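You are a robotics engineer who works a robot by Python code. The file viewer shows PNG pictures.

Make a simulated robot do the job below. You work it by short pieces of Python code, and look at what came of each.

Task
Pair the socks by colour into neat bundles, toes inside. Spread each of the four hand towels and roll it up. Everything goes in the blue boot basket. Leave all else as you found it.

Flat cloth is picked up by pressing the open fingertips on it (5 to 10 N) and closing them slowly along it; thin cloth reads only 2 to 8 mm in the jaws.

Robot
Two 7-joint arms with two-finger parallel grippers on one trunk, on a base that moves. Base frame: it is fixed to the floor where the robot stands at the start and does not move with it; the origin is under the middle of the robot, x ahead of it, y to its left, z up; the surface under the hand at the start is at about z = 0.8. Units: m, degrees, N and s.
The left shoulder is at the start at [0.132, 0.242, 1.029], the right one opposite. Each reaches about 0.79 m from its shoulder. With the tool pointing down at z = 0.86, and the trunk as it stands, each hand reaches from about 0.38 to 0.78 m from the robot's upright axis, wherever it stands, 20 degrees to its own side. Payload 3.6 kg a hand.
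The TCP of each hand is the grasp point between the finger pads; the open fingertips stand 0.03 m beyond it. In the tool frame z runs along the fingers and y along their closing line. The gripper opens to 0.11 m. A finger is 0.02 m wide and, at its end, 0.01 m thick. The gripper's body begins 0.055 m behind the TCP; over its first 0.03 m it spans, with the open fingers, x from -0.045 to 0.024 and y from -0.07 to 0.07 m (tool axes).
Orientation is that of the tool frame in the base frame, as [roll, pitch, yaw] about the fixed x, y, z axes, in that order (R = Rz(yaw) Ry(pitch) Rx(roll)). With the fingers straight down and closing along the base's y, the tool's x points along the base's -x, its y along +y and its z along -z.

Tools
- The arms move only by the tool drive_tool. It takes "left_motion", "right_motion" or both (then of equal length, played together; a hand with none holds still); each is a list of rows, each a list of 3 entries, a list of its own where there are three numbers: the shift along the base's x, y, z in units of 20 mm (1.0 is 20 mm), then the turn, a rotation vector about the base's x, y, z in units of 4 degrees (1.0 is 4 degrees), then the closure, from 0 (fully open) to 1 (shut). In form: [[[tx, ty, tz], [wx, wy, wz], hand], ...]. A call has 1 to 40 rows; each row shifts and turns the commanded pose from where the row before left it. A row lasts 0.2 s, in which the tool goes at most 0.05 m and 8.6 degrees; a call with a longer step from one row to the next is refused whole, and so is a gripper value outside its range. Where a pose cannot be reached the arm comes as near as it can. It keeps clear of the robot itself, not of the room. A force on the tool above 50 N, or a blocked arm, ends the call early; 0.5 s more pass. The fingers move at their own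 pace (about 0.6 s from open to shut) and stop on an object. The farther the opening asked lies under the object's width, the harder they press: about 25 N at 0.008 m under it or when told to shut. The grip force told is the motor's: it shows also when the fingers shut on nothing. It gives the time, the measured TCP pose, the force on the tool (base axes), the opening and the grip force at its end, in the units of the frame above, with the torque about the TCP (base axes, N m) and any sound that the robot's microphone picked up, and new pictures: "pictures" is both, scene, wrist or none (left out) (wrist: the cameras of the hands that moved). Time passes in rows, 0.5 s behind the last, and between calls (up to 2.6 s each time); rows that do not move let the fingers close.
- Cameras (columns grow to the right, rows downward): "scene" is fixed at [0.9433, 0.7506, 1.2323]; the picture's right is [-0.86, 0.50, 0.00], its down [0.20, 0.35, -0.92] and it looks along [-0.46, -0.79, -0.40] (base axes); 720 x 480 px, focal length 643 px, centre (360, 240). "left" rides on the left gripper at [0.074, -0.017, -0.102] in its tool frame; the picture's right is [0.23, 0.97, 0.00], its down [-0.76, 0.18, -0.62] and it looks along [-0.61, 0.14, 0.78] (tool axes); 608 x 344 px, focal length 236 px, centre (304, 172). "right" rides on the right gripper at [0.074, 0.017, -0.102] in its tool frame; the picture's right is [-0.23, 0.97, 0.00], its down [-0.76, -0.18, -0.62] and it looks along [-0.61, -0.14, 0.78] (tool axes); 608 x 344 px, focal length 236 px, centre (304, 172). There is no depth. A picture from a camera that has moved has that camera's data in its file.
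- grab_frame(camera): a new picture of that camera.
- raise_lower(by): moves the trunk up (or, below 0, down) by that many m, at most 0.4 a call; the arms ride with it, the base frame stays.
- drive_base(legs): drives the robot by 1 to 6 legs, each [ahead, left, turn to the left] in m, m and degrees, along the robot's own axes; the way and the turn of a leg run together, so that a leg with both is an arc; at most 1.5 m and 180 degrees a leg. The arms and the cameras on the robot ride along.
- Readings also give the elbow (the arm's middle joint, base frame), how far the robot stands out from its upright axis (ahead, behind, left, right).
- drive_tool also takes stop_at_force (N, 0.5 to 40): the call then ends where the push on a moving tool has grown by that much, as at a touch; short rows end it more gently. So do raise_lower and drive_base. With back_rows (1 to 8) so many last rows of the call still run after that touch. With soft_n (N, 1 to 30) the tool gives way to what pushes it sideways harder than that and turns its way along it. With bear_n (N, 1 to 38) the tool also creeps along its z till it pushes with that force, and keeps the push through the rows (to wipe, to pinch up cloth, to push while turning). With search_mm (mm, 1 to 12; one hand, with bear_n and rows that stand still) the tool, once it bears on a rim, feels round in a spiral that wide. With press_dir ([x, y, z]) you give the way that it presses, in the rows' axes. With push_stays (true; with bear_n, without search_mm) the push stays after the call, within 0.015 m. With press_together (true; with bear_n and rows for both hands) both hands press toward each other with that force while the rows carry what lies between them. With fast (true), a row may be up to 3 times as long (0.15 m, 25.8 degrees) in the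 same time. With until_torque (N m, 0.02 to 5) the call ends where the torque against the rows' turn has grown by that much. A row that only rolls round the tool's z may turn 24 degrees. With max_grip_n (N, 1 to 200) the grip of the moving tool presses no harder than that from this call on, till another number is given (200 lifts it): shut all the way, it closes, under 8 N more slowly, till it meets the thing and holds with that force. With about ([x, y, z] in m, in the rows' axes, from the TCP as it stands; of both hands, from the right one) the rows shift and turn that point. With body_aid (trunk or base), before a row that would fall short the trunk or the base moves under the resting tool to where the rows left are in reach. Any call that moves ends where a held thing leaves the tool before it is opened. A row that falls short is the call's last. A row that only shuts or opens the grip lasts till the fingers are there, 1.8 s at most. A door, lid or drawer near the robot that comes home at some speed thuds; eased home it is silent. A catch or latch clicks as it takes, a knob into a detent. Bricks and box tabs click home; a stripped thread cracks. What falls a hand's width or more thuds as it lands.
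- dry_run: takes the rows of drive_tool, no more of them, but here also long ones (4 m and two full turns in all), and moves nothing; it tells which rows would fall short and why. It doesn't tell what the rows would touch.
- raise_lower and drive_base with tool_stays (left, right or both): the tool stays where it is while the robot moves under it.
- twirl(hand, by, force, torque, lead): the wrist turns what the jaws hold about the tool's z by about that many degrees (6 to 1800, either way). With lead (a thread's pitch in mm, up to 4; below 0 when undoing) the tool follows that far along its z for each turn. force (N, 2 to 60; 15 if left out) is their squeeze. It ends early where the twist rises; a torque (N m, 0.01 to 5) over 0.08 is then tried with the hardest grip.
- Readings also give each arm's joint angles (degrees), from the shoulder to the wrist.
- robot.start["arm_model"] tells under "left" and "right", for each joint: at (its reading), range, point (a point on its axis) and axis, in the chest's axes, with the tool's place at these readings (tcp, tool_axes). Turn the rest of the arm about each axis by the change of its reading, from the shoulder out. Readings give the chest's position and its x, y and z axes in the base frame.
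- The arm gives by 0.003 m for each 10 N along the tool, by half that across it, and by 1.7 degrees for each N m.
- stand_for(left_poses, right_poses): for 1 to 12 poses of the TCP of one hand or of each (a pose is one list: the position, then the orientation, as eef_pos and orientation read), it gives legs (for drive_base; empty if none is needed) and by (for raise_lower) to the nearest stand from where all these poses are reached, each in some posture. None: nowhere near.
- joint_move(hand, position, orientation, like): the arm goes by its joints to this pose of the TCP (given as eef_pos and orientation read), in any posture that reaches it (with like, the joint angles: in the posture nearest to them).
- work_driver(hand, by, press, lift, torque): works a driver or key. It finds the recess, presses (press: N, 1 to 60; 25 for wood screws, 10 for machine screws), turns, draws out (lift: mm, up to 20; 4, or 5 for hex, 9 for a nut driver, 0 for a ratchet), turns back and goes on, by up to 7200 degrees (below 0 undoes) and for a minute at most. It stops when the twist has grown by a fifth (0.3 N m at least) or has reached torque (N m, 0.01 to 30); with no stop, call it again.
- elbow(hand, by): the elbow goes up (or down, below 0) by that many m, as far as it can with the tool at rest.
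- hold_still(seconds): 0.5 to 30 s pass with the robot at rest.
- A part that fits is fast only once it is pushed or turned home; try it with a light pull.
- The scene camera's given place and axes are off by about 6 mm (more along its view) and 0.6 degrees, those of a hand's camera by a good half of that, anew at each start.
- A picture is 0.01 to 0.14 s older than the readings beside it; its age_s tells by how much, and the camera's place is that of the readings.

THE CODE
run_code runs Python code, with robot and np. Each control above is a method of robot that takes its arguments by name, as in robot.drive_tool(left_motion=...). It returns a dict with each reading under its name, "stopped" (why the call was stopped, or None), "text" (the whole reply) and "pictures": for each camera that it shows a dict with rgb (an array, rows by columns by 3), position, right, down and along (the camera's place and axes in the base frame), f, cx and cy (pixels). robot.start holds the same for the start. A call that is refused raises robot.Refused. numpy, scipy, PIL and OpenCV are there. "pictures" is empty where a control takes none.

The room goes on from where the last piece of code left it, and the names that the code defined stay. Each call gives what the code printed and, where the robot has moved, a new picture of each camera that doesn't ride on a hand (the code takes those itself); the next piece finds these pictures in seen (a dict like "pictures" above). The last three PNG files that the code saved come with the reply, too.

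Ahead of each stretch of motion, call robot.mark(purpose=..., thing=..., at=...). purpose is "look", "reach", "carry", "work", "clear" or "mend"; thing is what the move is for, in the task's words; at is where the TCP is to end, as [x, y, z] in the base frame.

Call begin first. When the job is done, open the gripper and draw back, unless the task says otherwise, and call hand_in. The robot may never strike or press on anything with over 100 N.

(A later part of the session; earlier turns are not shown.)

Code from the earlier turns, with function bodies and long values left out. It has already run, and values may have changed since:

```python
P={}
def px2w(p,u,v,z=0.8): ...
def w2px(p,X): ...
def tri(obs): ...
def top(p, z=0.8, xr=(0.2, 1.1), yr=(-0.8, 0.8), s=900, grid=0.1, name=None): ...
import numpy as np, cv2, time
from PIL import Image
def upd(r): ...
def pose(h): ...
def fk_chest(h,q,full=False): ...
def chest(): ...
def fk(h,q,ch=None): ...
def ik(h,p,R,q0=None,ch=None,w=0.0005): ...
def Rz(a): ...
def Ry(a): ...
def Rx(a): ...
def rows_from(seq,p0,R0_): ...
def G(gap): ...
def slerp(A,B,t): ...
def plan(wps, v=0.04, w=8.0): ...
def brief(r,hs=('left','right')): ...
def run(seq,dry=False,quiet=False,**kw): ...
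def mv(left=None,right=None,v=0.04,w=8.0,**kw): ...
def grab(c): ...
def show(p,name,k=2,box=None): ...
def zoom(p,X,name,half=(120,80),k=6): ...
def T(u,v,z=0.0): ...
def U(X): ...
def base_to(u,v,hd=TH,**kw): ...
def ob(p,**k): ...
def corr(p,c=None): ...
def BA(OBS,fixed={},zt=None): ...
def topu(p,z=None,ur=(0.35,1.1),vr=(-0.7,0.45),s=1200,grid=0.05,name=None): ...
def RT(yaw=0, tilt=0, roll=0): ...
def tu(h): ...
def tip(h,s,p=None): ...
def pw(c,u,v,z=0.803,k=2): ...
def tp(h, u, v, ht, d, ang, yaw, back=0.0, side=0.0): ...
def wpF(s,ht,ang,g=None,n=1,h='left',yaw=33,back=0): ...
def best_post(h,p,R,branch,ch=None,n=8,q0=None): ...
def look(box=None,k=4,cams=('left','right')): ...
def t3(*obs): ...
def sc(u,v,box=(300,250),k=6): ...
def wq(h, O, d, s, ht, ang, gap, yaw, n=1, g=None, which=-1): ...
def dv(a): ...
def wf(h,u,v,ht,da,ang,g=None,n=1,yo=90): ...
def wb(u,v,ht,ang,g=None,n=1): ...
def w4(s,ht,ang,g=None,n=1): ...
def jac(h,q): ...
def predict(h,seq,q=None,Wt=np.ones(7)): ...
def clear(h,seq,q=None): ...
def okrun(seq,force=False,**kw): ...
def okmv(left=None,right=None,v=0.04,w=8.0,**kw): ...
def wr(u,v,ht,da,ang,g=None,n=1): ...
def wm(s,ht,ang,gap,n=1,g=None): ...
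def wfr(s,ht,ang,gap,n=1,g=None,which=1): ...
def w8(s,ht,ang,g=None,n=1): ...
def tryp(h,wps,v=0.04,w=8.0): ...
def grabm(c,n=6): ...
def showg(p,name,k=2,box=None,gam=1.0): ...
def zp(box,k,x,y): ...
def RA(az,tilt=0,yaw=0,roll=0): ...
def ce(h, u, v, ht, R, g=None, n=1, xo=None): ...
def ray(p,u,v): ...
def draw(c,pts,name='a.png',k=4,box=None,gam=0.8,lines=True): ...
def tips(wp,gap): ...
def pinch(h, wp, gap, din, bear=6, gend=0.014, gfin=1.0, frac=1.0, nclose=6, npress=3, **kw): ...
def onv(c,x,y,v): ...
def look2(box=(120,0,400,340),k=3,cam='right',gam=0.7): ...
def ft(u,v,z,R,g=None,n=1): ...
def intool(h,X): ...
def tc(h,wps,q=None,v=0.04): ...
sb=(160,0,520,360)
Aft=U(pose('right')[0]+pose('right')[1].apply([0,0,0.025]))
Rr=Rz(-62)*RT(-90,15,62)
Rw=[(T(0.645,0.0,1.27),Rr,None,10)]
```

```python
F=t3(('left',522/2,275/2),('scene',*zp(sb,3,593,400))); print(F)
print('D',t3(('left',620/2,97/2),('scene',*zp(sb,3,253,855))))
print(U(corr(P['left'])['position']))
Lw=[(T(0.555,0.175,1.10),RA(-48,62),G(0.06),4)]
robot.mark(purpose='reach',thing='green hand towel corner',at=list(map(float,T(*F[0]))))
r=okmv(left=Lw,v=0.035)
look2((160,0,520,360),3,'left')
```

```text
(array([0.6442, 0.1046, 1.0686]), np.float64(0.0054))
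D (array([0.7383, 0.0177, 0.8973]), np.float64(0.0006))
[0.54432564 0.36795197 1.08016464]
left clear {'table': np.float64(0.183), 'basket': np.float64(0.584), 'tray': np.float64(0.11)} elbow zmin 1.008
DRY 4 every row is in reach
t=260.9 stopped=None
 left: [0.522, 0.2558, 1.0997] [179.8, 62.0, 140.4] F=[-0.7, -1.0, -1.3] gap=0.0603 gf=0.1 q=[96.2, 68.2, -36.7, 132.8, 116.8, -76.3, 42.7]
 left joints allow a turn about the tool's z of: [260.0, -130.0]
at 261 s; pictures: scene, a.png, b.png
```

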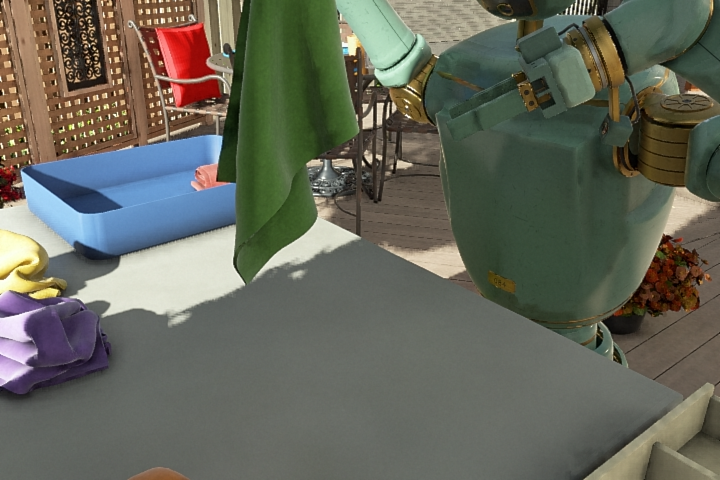

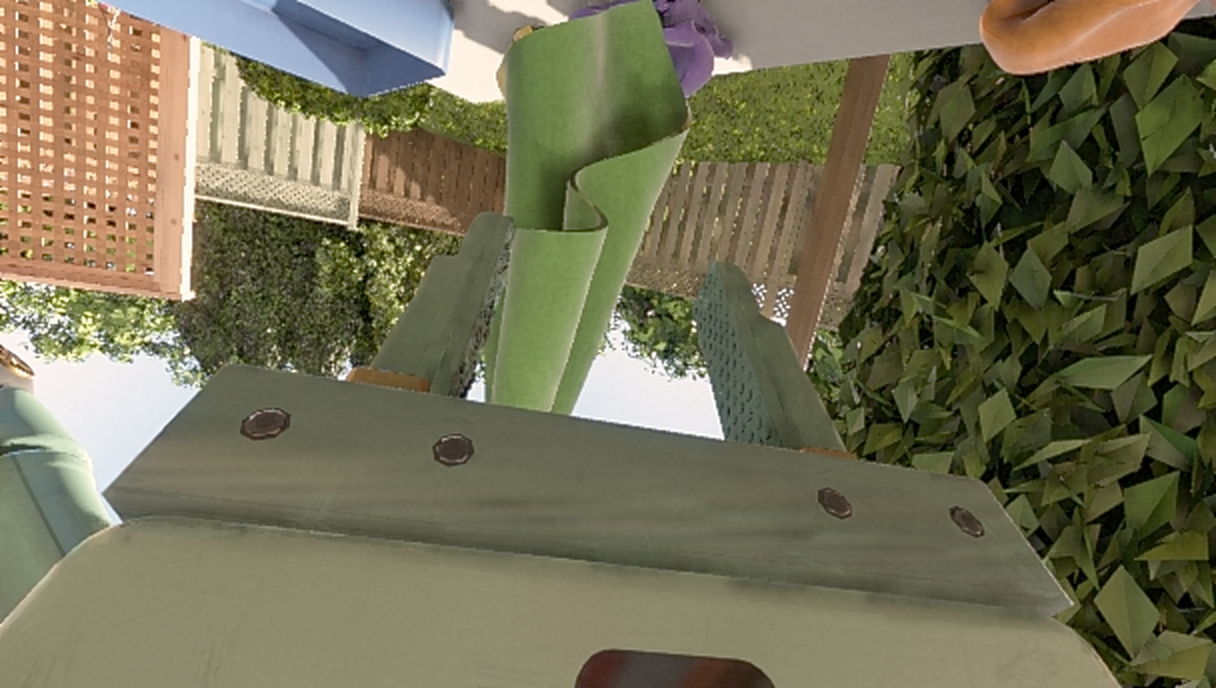

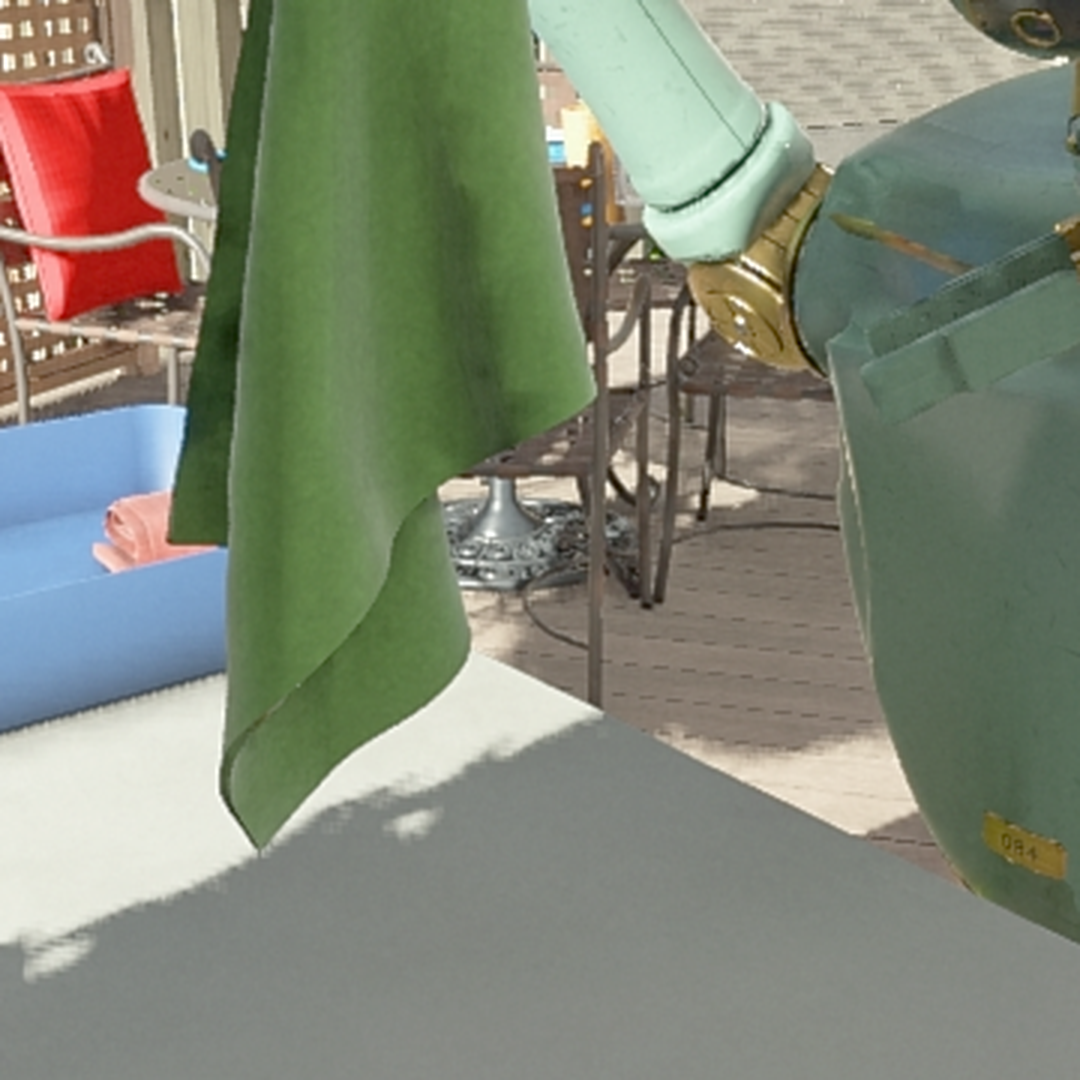

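```python
P['left']=grabm('left',3)
showg(P['left'],'a.png',8,(220,60,350,210),0.9)
p=corr(P['left']); o=U(p['position'])
for px in [(605,228),(505,230),(560,231)]:
    d=U(ray(p,px[0]/2,px[1]/2)); print(px,[(o+d*s).round(3) for s in (0.20,0.23,0.26,0.29)])
print(t3(('left',605/2,228/2),('scene',*zp(sb,3,594,400))), U(pose('right')[0]+pose('right')[1].apply([0,0,0.025])))
showg(P['right'],'b.png',2,None,0.7)
```

```text
(605, 228) [array([0.607, 0.122, 1.071]), array([0.629, 0.101, 1.069]), array([0.651, 0.081, 1.066]), array([0.673, 0.061, 1.064])]
(505, 230) [array([0.578, 0.095, 1.08 ]), array([0.596, 0.071, 1.079]), array([0.613, 0.047, 1.077]), array([0.631, 0.022, 1.076])]
(560, 231) [array([0.595, 0.109, 1.076]), array([0.615, 0.087, 1.074]), array([0.635, 0.065, 1.072]), array([0.655, 0.042, 1.071])]
(array([0.6356, 0.0953, 1.0694]), np.float64(0.0015)) [0.66638859 0.00501476 1.25862178]
at 262 s; pictures: a.png, b.png
```

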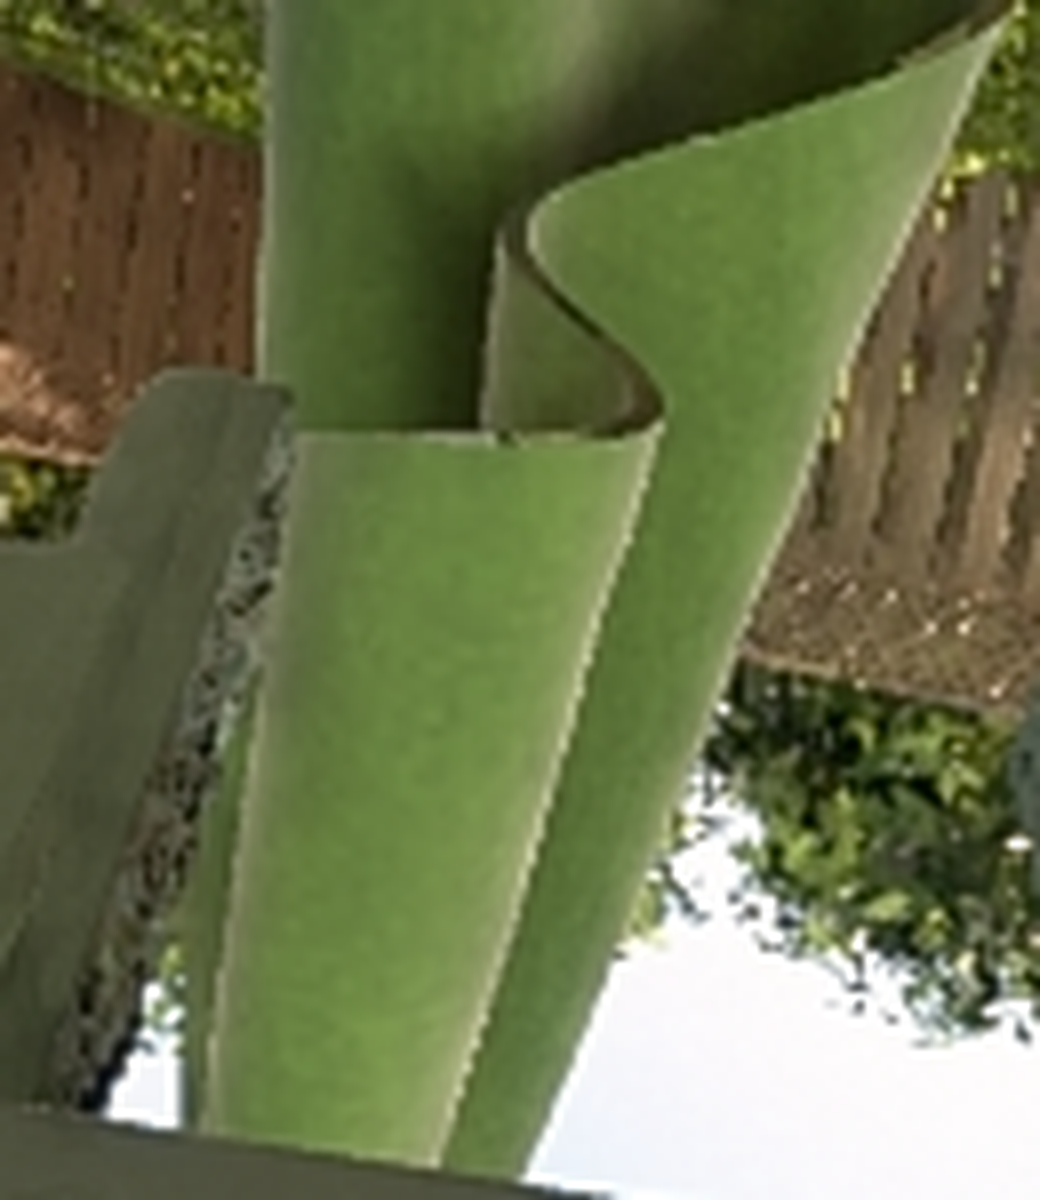

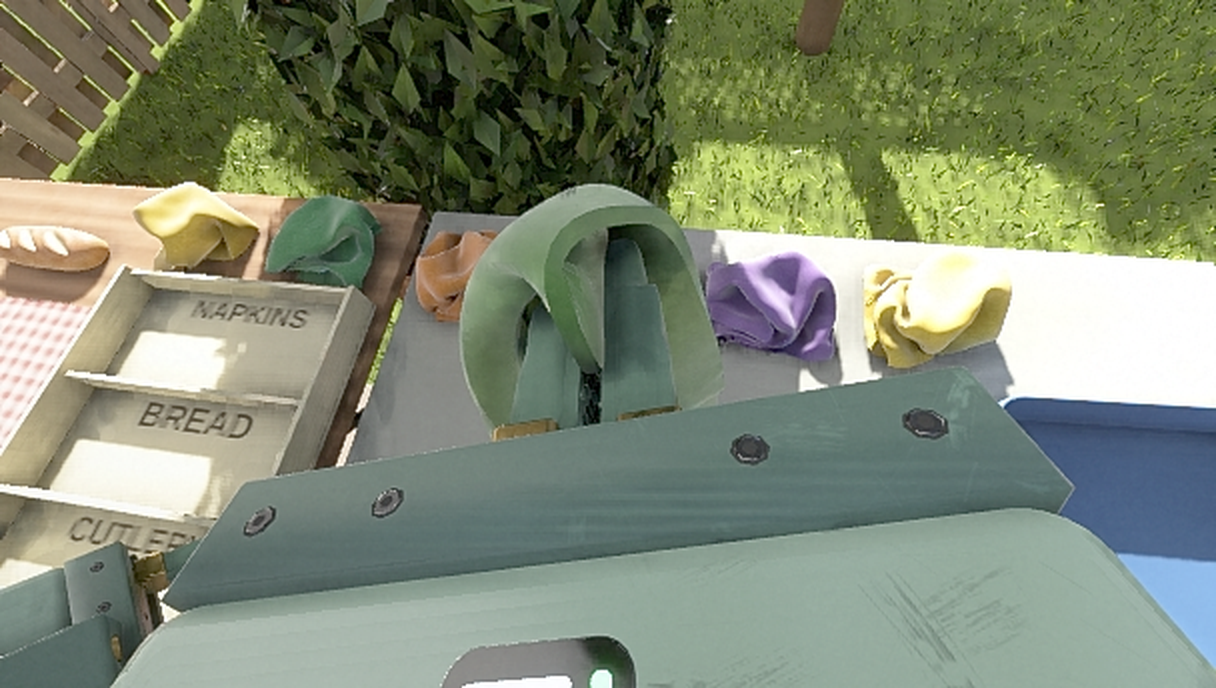

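```python
for sg in (1,-1):
    Rw=[(T(0.645+0.005*s,-0.045*s,1.27),Rz(-62*(1-s))*RT(-90,15-3*s,62-7*s)*Rz(sg*180*s),None,1) for s in (0.33,0.66,1.0)]
    print(sg,end=' '); q=tc('right',Rw)
    if q[6]>60 and q[6]<170: good=Rw
robot.mark(purpose='work',thing='green hand towel',at=list(map(float,good[-1][0])))
r=okmv(right=good,v=0.04,w=8.5)
look2((160,0,520,360),3,'left')
```

```text
1 {'table': 0.231, 'basket': 0.173, 'tray': 0.597} ez 1.161 q [ 131.   19.  -54.   64. -100.  102.  126.] err 0.0
-1 {'table': 0.24, 'basket': 0.183, 'tray': 0.591} ez 1.195 q [ 148.   32.  -76.  122.  -83.   69. -164.] err 0.2526
right clear {'table': np.float64(0.231), 'basket': np.float64(0.173), 'tray': np.float64(0.597)} elbow zmin 1.161
DRY 21 every row is in reach
t=266.8 stopped=None
 right: [0.6491, 0.0515, 1.2701] [-168.0, 54.9, -81.4] F=[0.0, -1.1, -1.2] gap=0.0032 gf=24.5 q=[131.5, 19.2, -53.6, 64.1, -99.8, 102.1, 125.7]
 right joints allow a turn about the tool's z of: [50.0, -290.0]
at 267 s; pictures: scene, a.png, b.png
```

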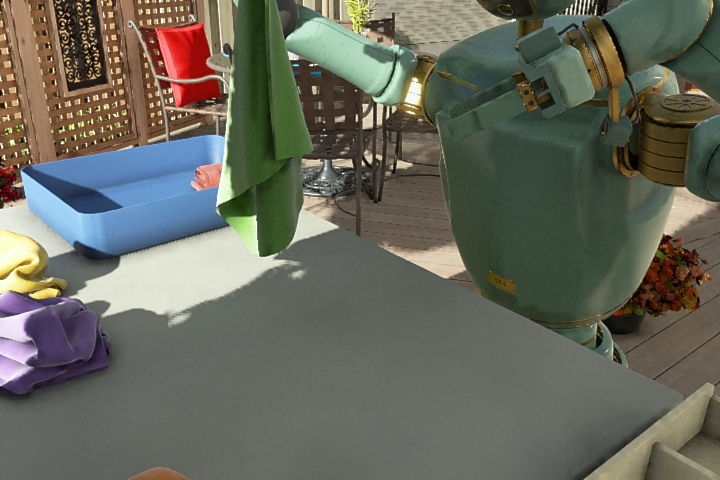

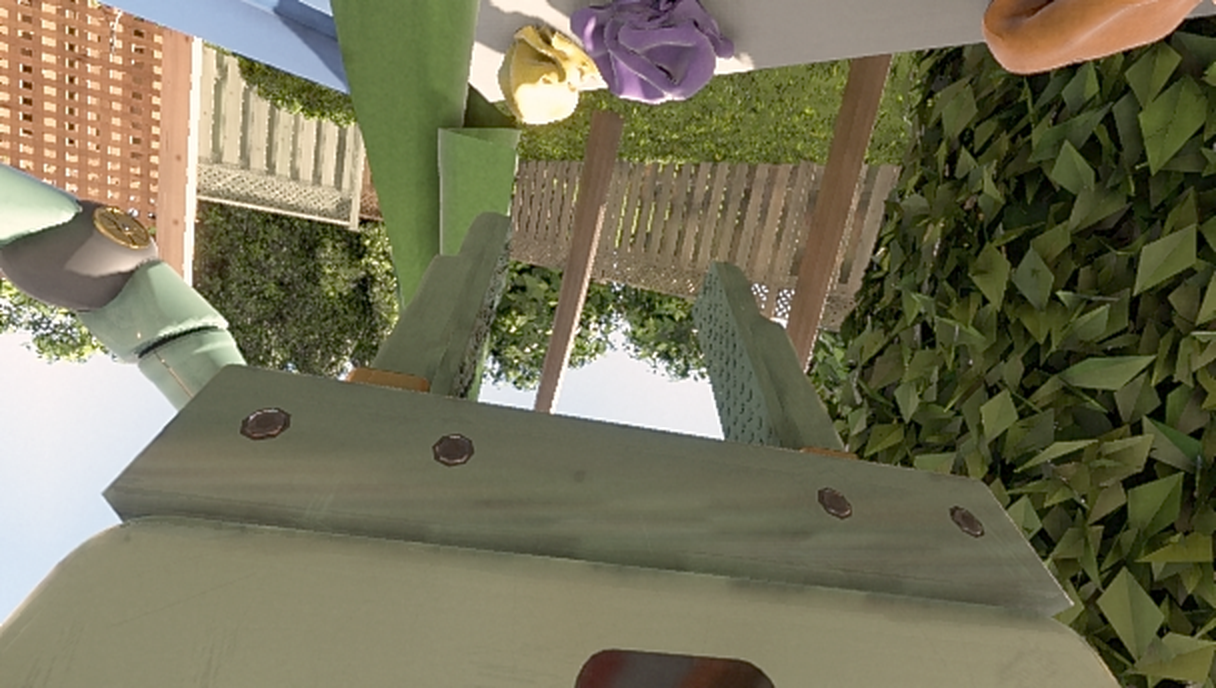

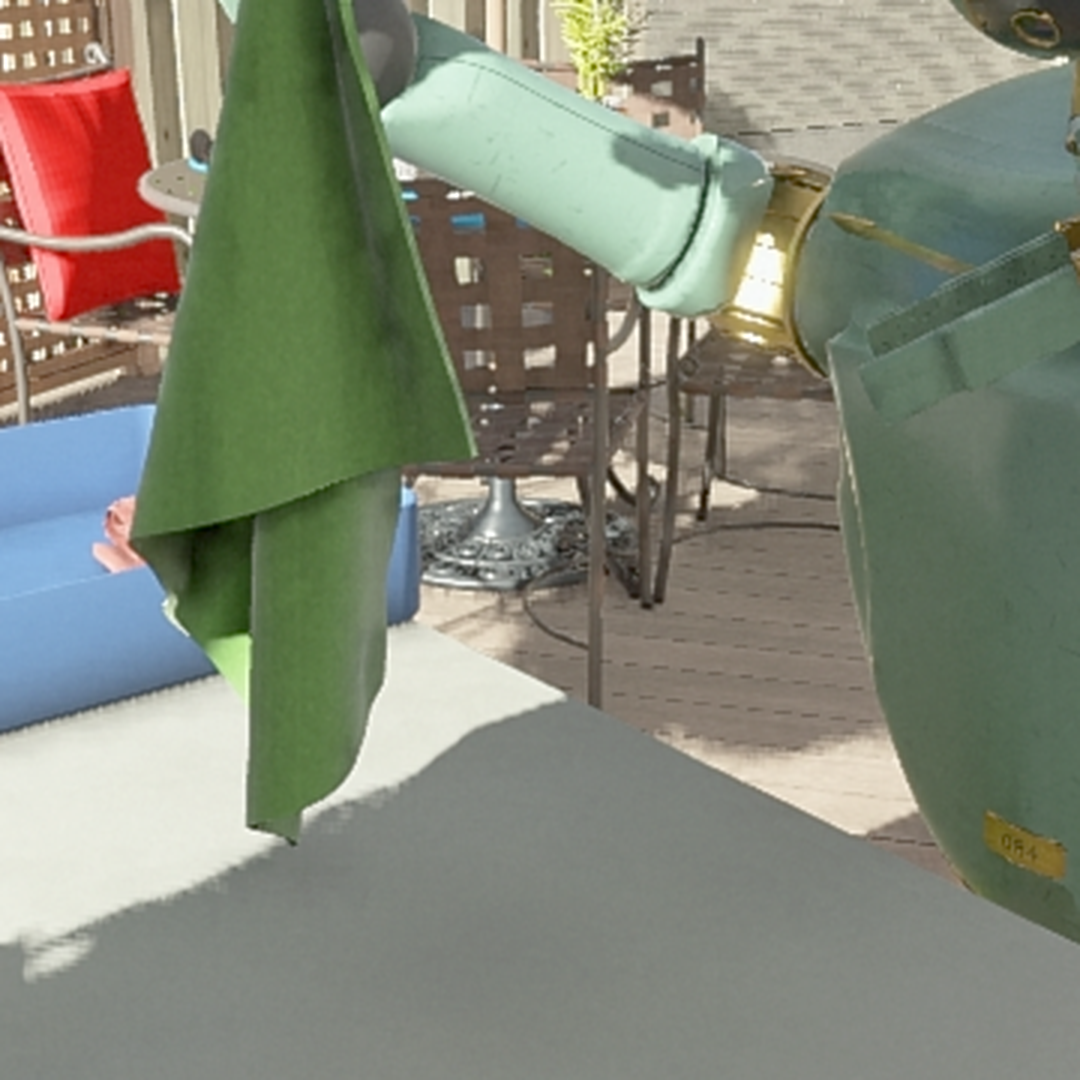

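```python
look2((160,0,520,360),3,'left'); showg(P['right'],'c.png',2,None,0.7)
```

```text
at 269 s; pictures: a.png, b.png, c.png
```

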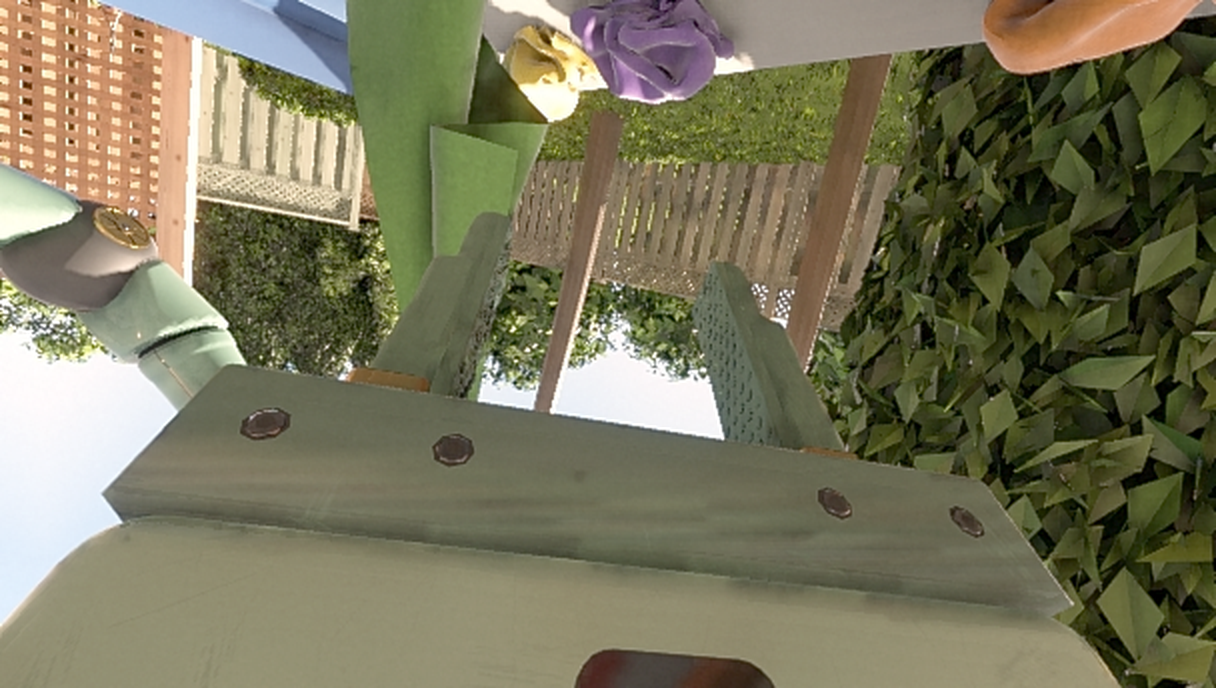

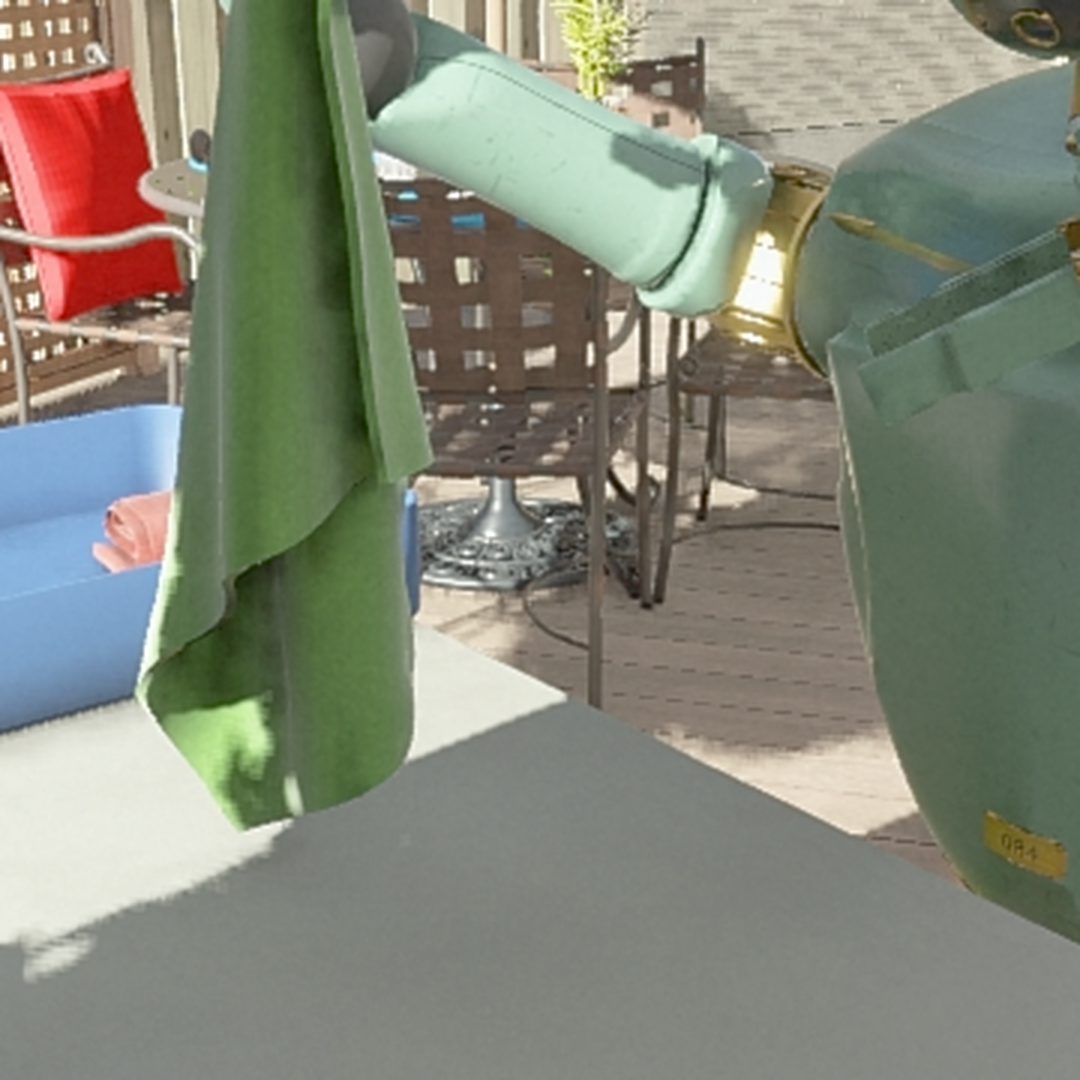

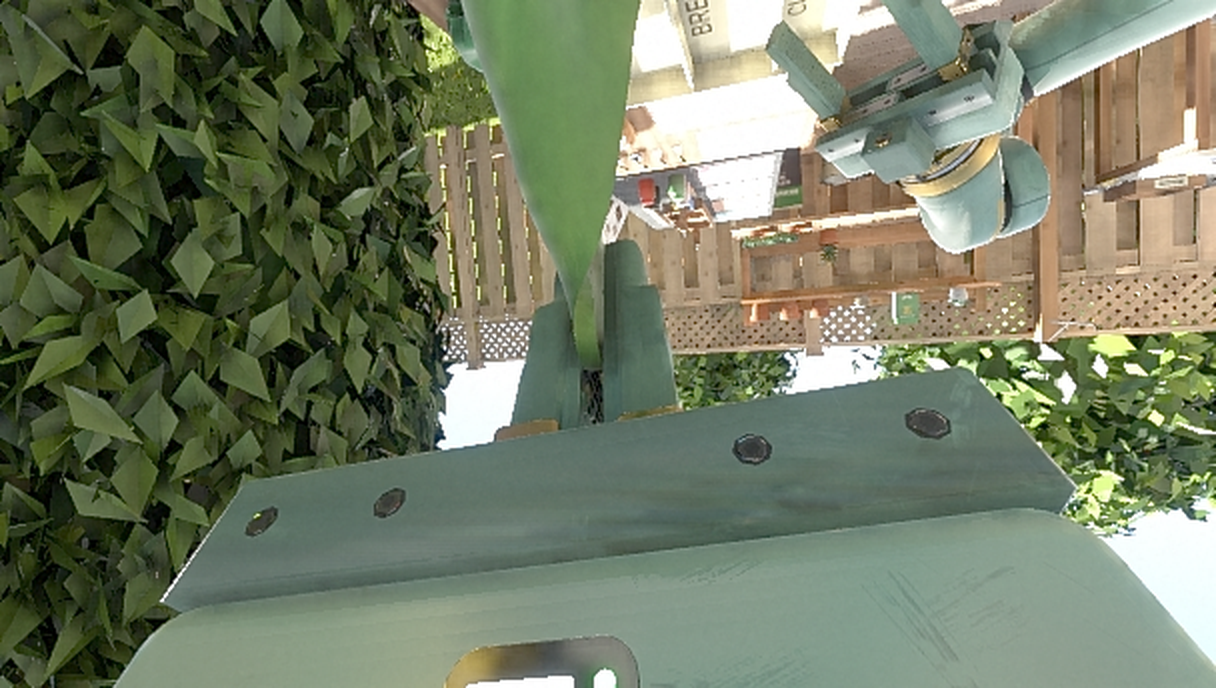

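```python
def series(n=4,sbox=(180,60,380,300),lbox=(150,0,330,140),cam='left'):
    ims=[];ims2=[]
    for i in range(n):
        for c in ('scene',cam): P[c]=grab(c)
        ims.append(P['scene']['rgb'][sbox[1]:sbox[3],sbox[0]:sbox[2]]); ims2.append(P[cam]['rgb'][lbox[1]:lbox[3],lbox[0]:lbox[2]])
        for j in range(2): grab('scene')
    f=lambda a:(255*(a/255.)**0.7).astype('u1')
    Image.fromarray(cv2.resize(f(np.hstack(ims)),None,fx=2,fy=2,interpolation=cv2.INTER_CUBIC)).save('c.png')
series()
showg(P['left'],'a.png',2,None,0.7); showg(P['scene'],'b.png',3,sb,0.7)
```

```text
at 273 s; pictures: c.png, a.png, b.png
```

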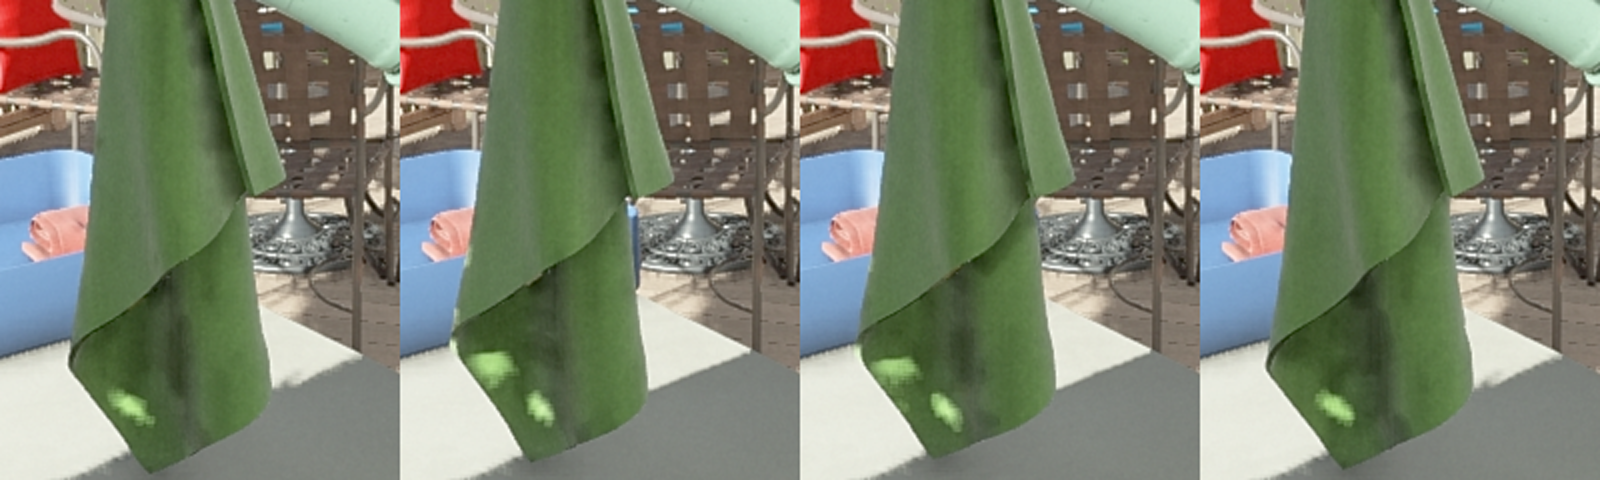

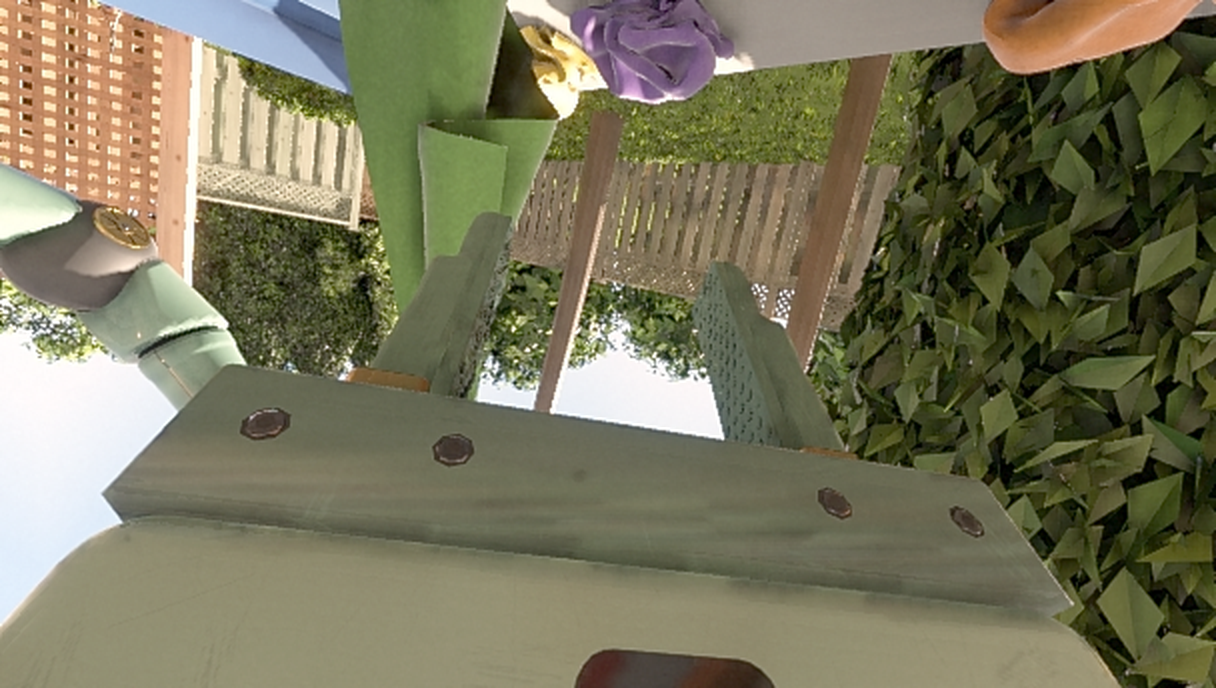

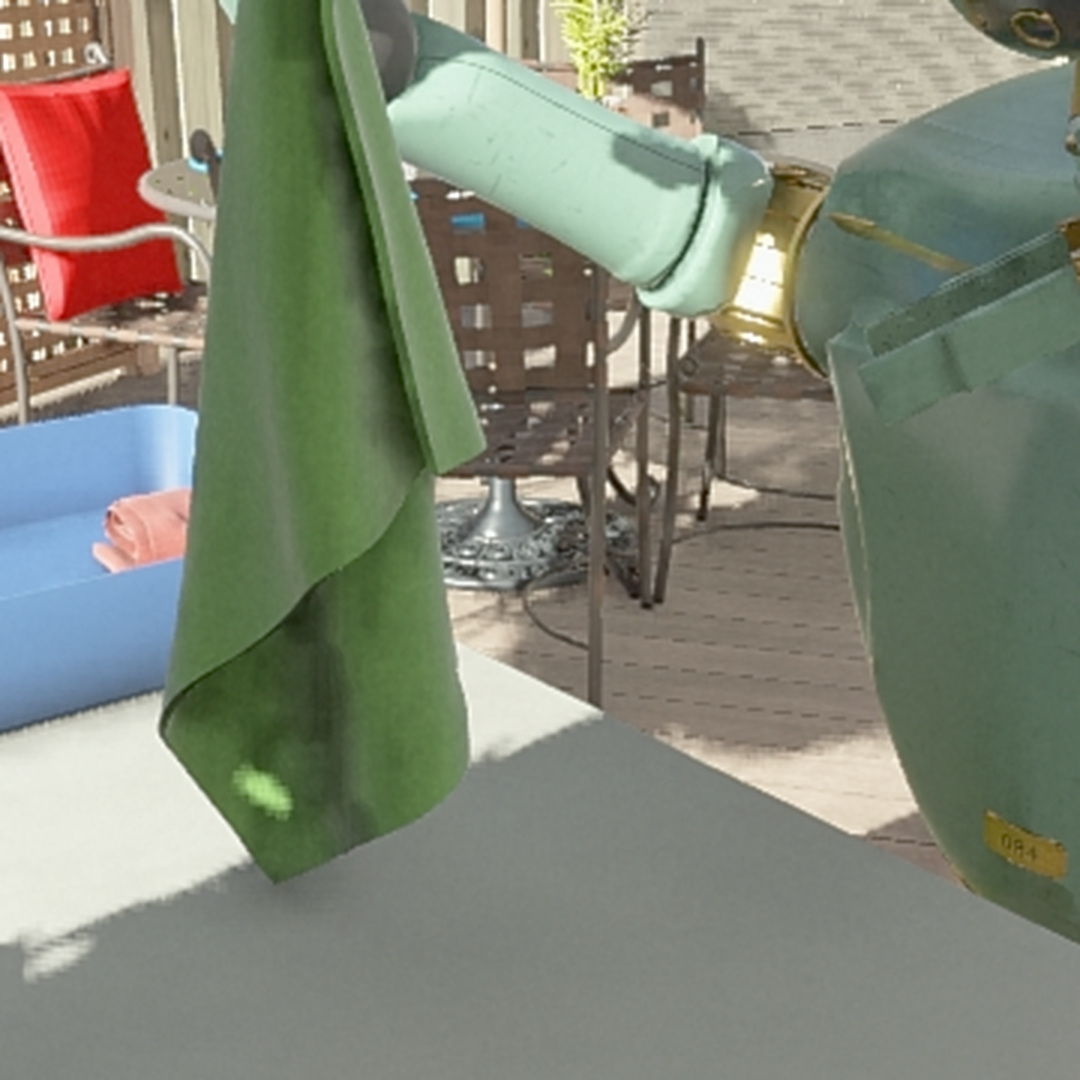

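```python
Aft=U(pose('right')[0]+pose('right')[1].apply([0,0,0.015])); print('A',Aft)
for n,a,b in [('B',(505,147),(437,474)),('F',(420,125),(485,447)),('edge up',(500,210),(393,290))]:
    X,res=t3(('left',a[0]/2,a[1]/2),('scene',*zp(sb,3,*b))); print(n,X,res,np.linalg.norm(X-Aft).round(3))
print(onv('scene',*zp(sb,3,277,885),-0.04))
```

```text
A [ 0.65262151 -0.03413837  1.2616634 ]
B [6.3800e-01 1.0000e-03 1.0252e+00] 0.0015 0.24
F [ 0.5968 -0.0243  1.0244] 0.0023 0.244
edge up [ 0.6464 -0.0119  1.078 ] 0.0154 0.185
[ 0.698 -0.04   0.846]
at 273 s; pictures: none, as the robot has not moved
```

```python
Rr=Rz(38)*RT(90,12,55)
Rw=[(T(0.585,-0.03,1.265),Rr,None,10)]
Rl=RA(-98,70)
Lw=[(T(0.575,0.125,1.075),Rl,G(0.055),10)]
robot.mark(purpose='reach',thing='green hand towel corner',at=list(map(float,T(0.55,0.01,1.05))))
r=okmv(left=Lw,right=Rw,v=0.04)
look2((160,0,520,360),3,'left')
```

```text
left clear {'table': np.float64(0.114), 'basket': np.float64(0.583), 'tray': np.float64(0.039)} elbow zmin 0.959
right clear {'table': np.float64(0.231), 'basket': np.float64(0.173), 'tray': np.float64(0.634)} elbow zmin 1.16
DRY 10 every row is in reach
t=276.3 stopped=None
 left: [0.5498, 0.2098, 1.0753] [-179.5, 69.7, 91.1] F=[-1.0, -1.2, -1.2] gap=0.0542 gf=0.0 q=[85.2, 46.5, -34.4, 103.9, 157.1, -92.0, -10.4]
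 right: [0.5833, 0.0576, 1.2653] [-167.9, 55.2, -43.6] F=[-1.1, -0.5, -2.1] gap=0.0032 gf=25.1 q=[132.9, 12.1, -56.0, 50.5, -86.6, 125.7, 84.9]
 left joints allow a turn about the tool's z of: [210.0, -190.0] | right joints allow a turn about the tool's z of: [90.0, -250.0]
at 277 s; pictures: scene, a.png, b.png
```

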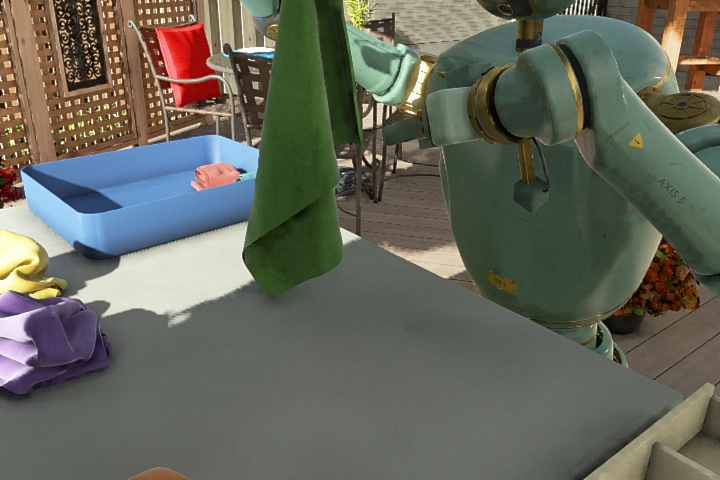

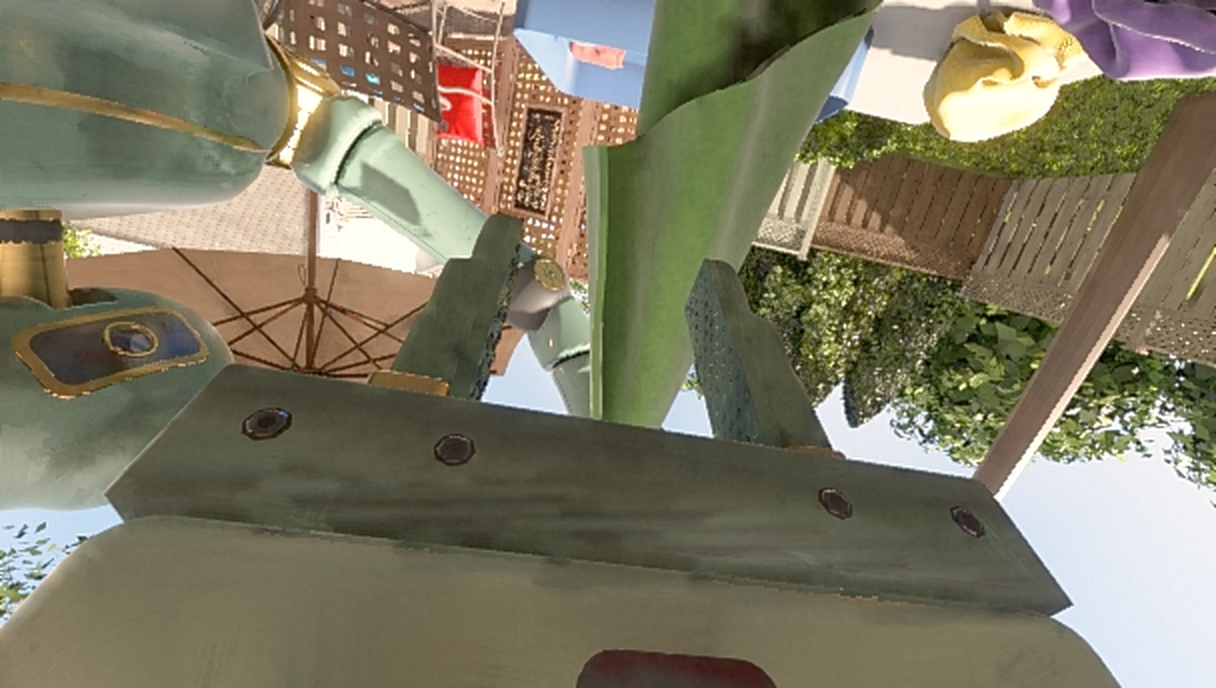

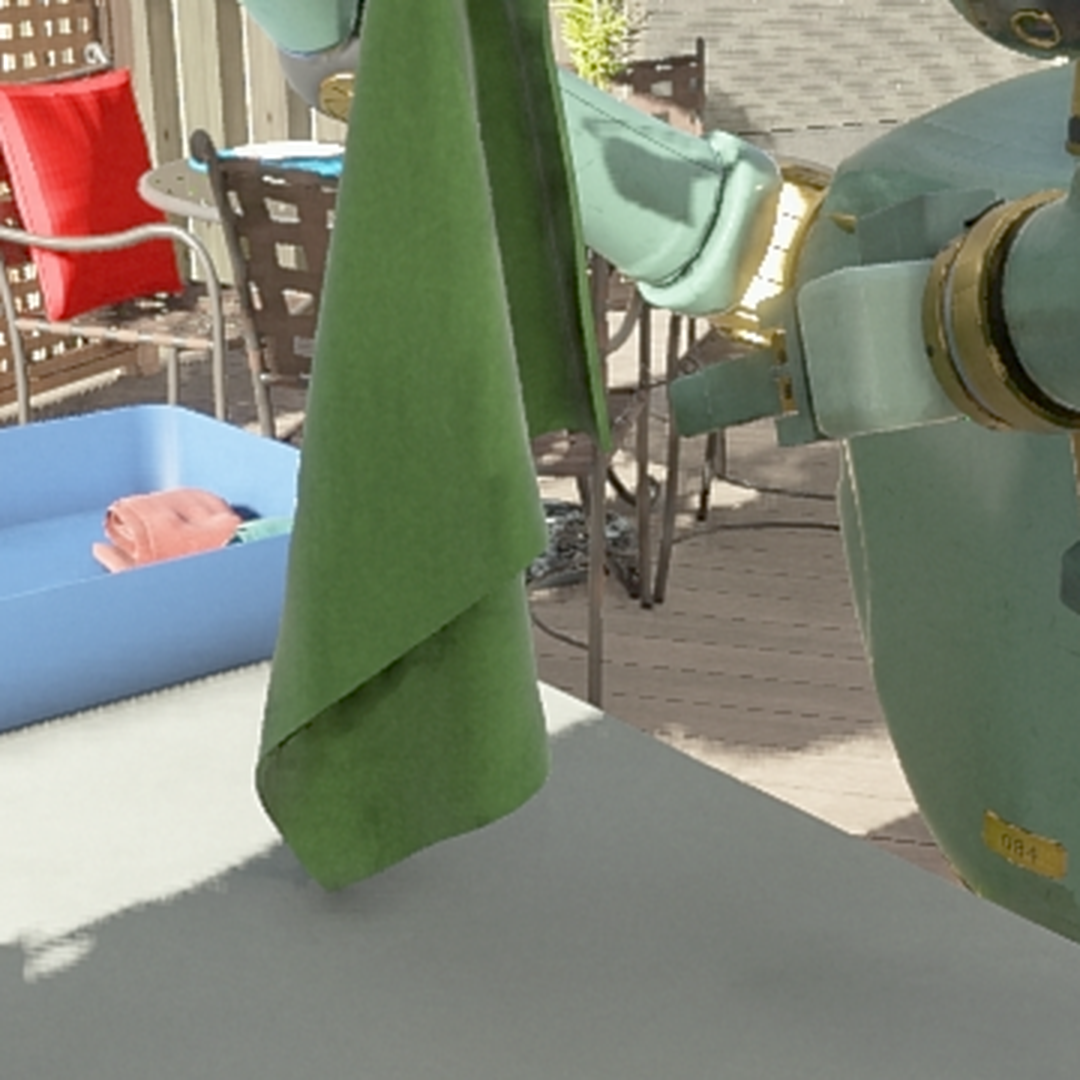

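```python
look2((220,0,580,360),3,'left')
```

```text
at 279 s; pictures: a.png, b.png
```

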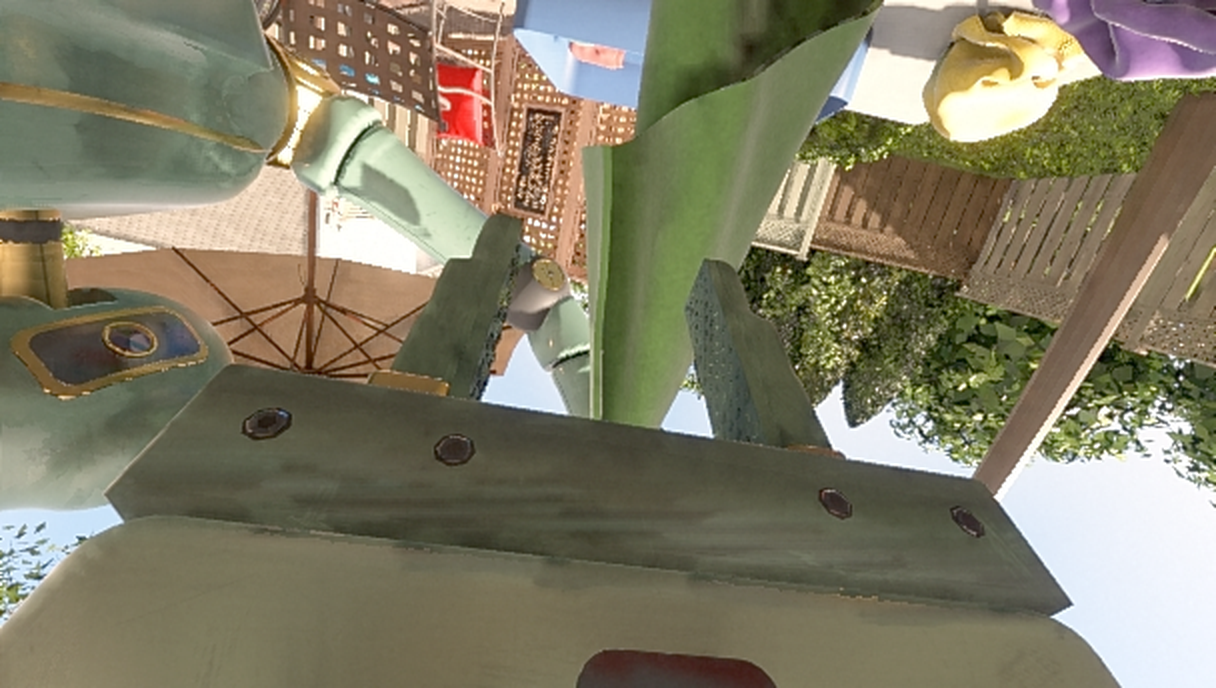

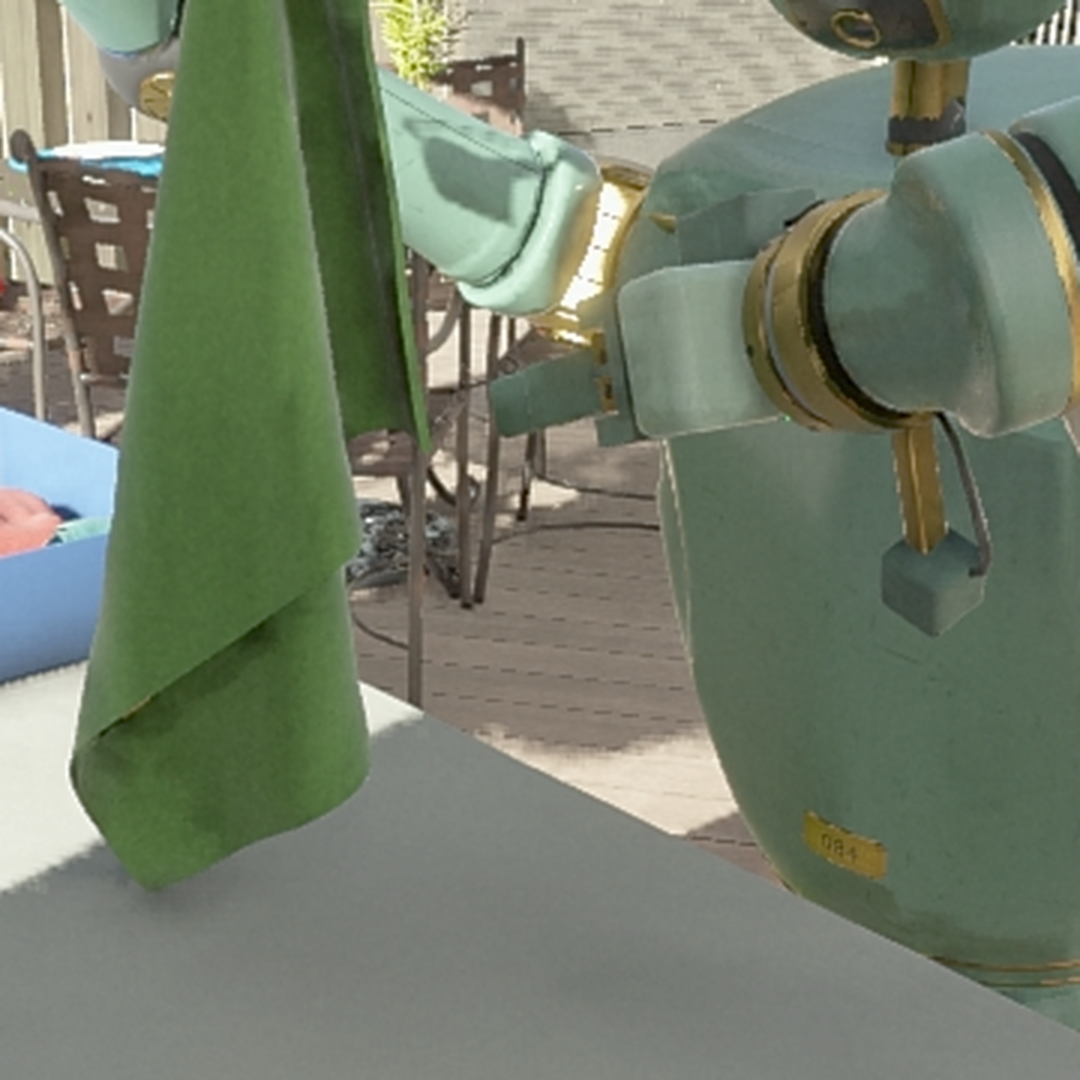

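```python
sb=(220,0,580,360)
B_,res=t3(('left',606/2,147/2),('scene',*zp(sb,3,425,453))); print(B_,res,intool('left',B_))
Rl=RA(-96,68)
zt=U(Rl.apply([0,0,1])); zh=np.array([zt[0],zt[1],0]); zh/=np.linalg.norm(zh)
tgt=B_+zh*0.03+[0,0,0.014]+np.array([-0.003,0,0])
W=[ft(*tgt,Rl,G(0.04),5)]
r=okmv(left=W,v=0.03)
look2(sb,3,'left')
```

```text
[0.5595 0.0085 1.0214] 0.0011 [0.0097 0.001  0.1291]
left clear {'table': np.float64(0.085), 'basket': np.float64(0.543), 'tray': np.float64(0.024)} elbow zmin 0.944
DRY 5 every row is in reach
t=281.4 stopped=None
 left: [0.5492, 0.0891, 1.046] [179.5, 68.3, 92.1] F=[-1.0, -0.9, -1.3] gap=0.0401 gf=0.0 q=[85.8, 33.5, -42.7, 112.5, 132.5, -76.6, -2.0]
 left joints allow a turn about the tool's z of: [220.0, -210.0]
at 282 s; pictures: scene, a.png, b.png
```

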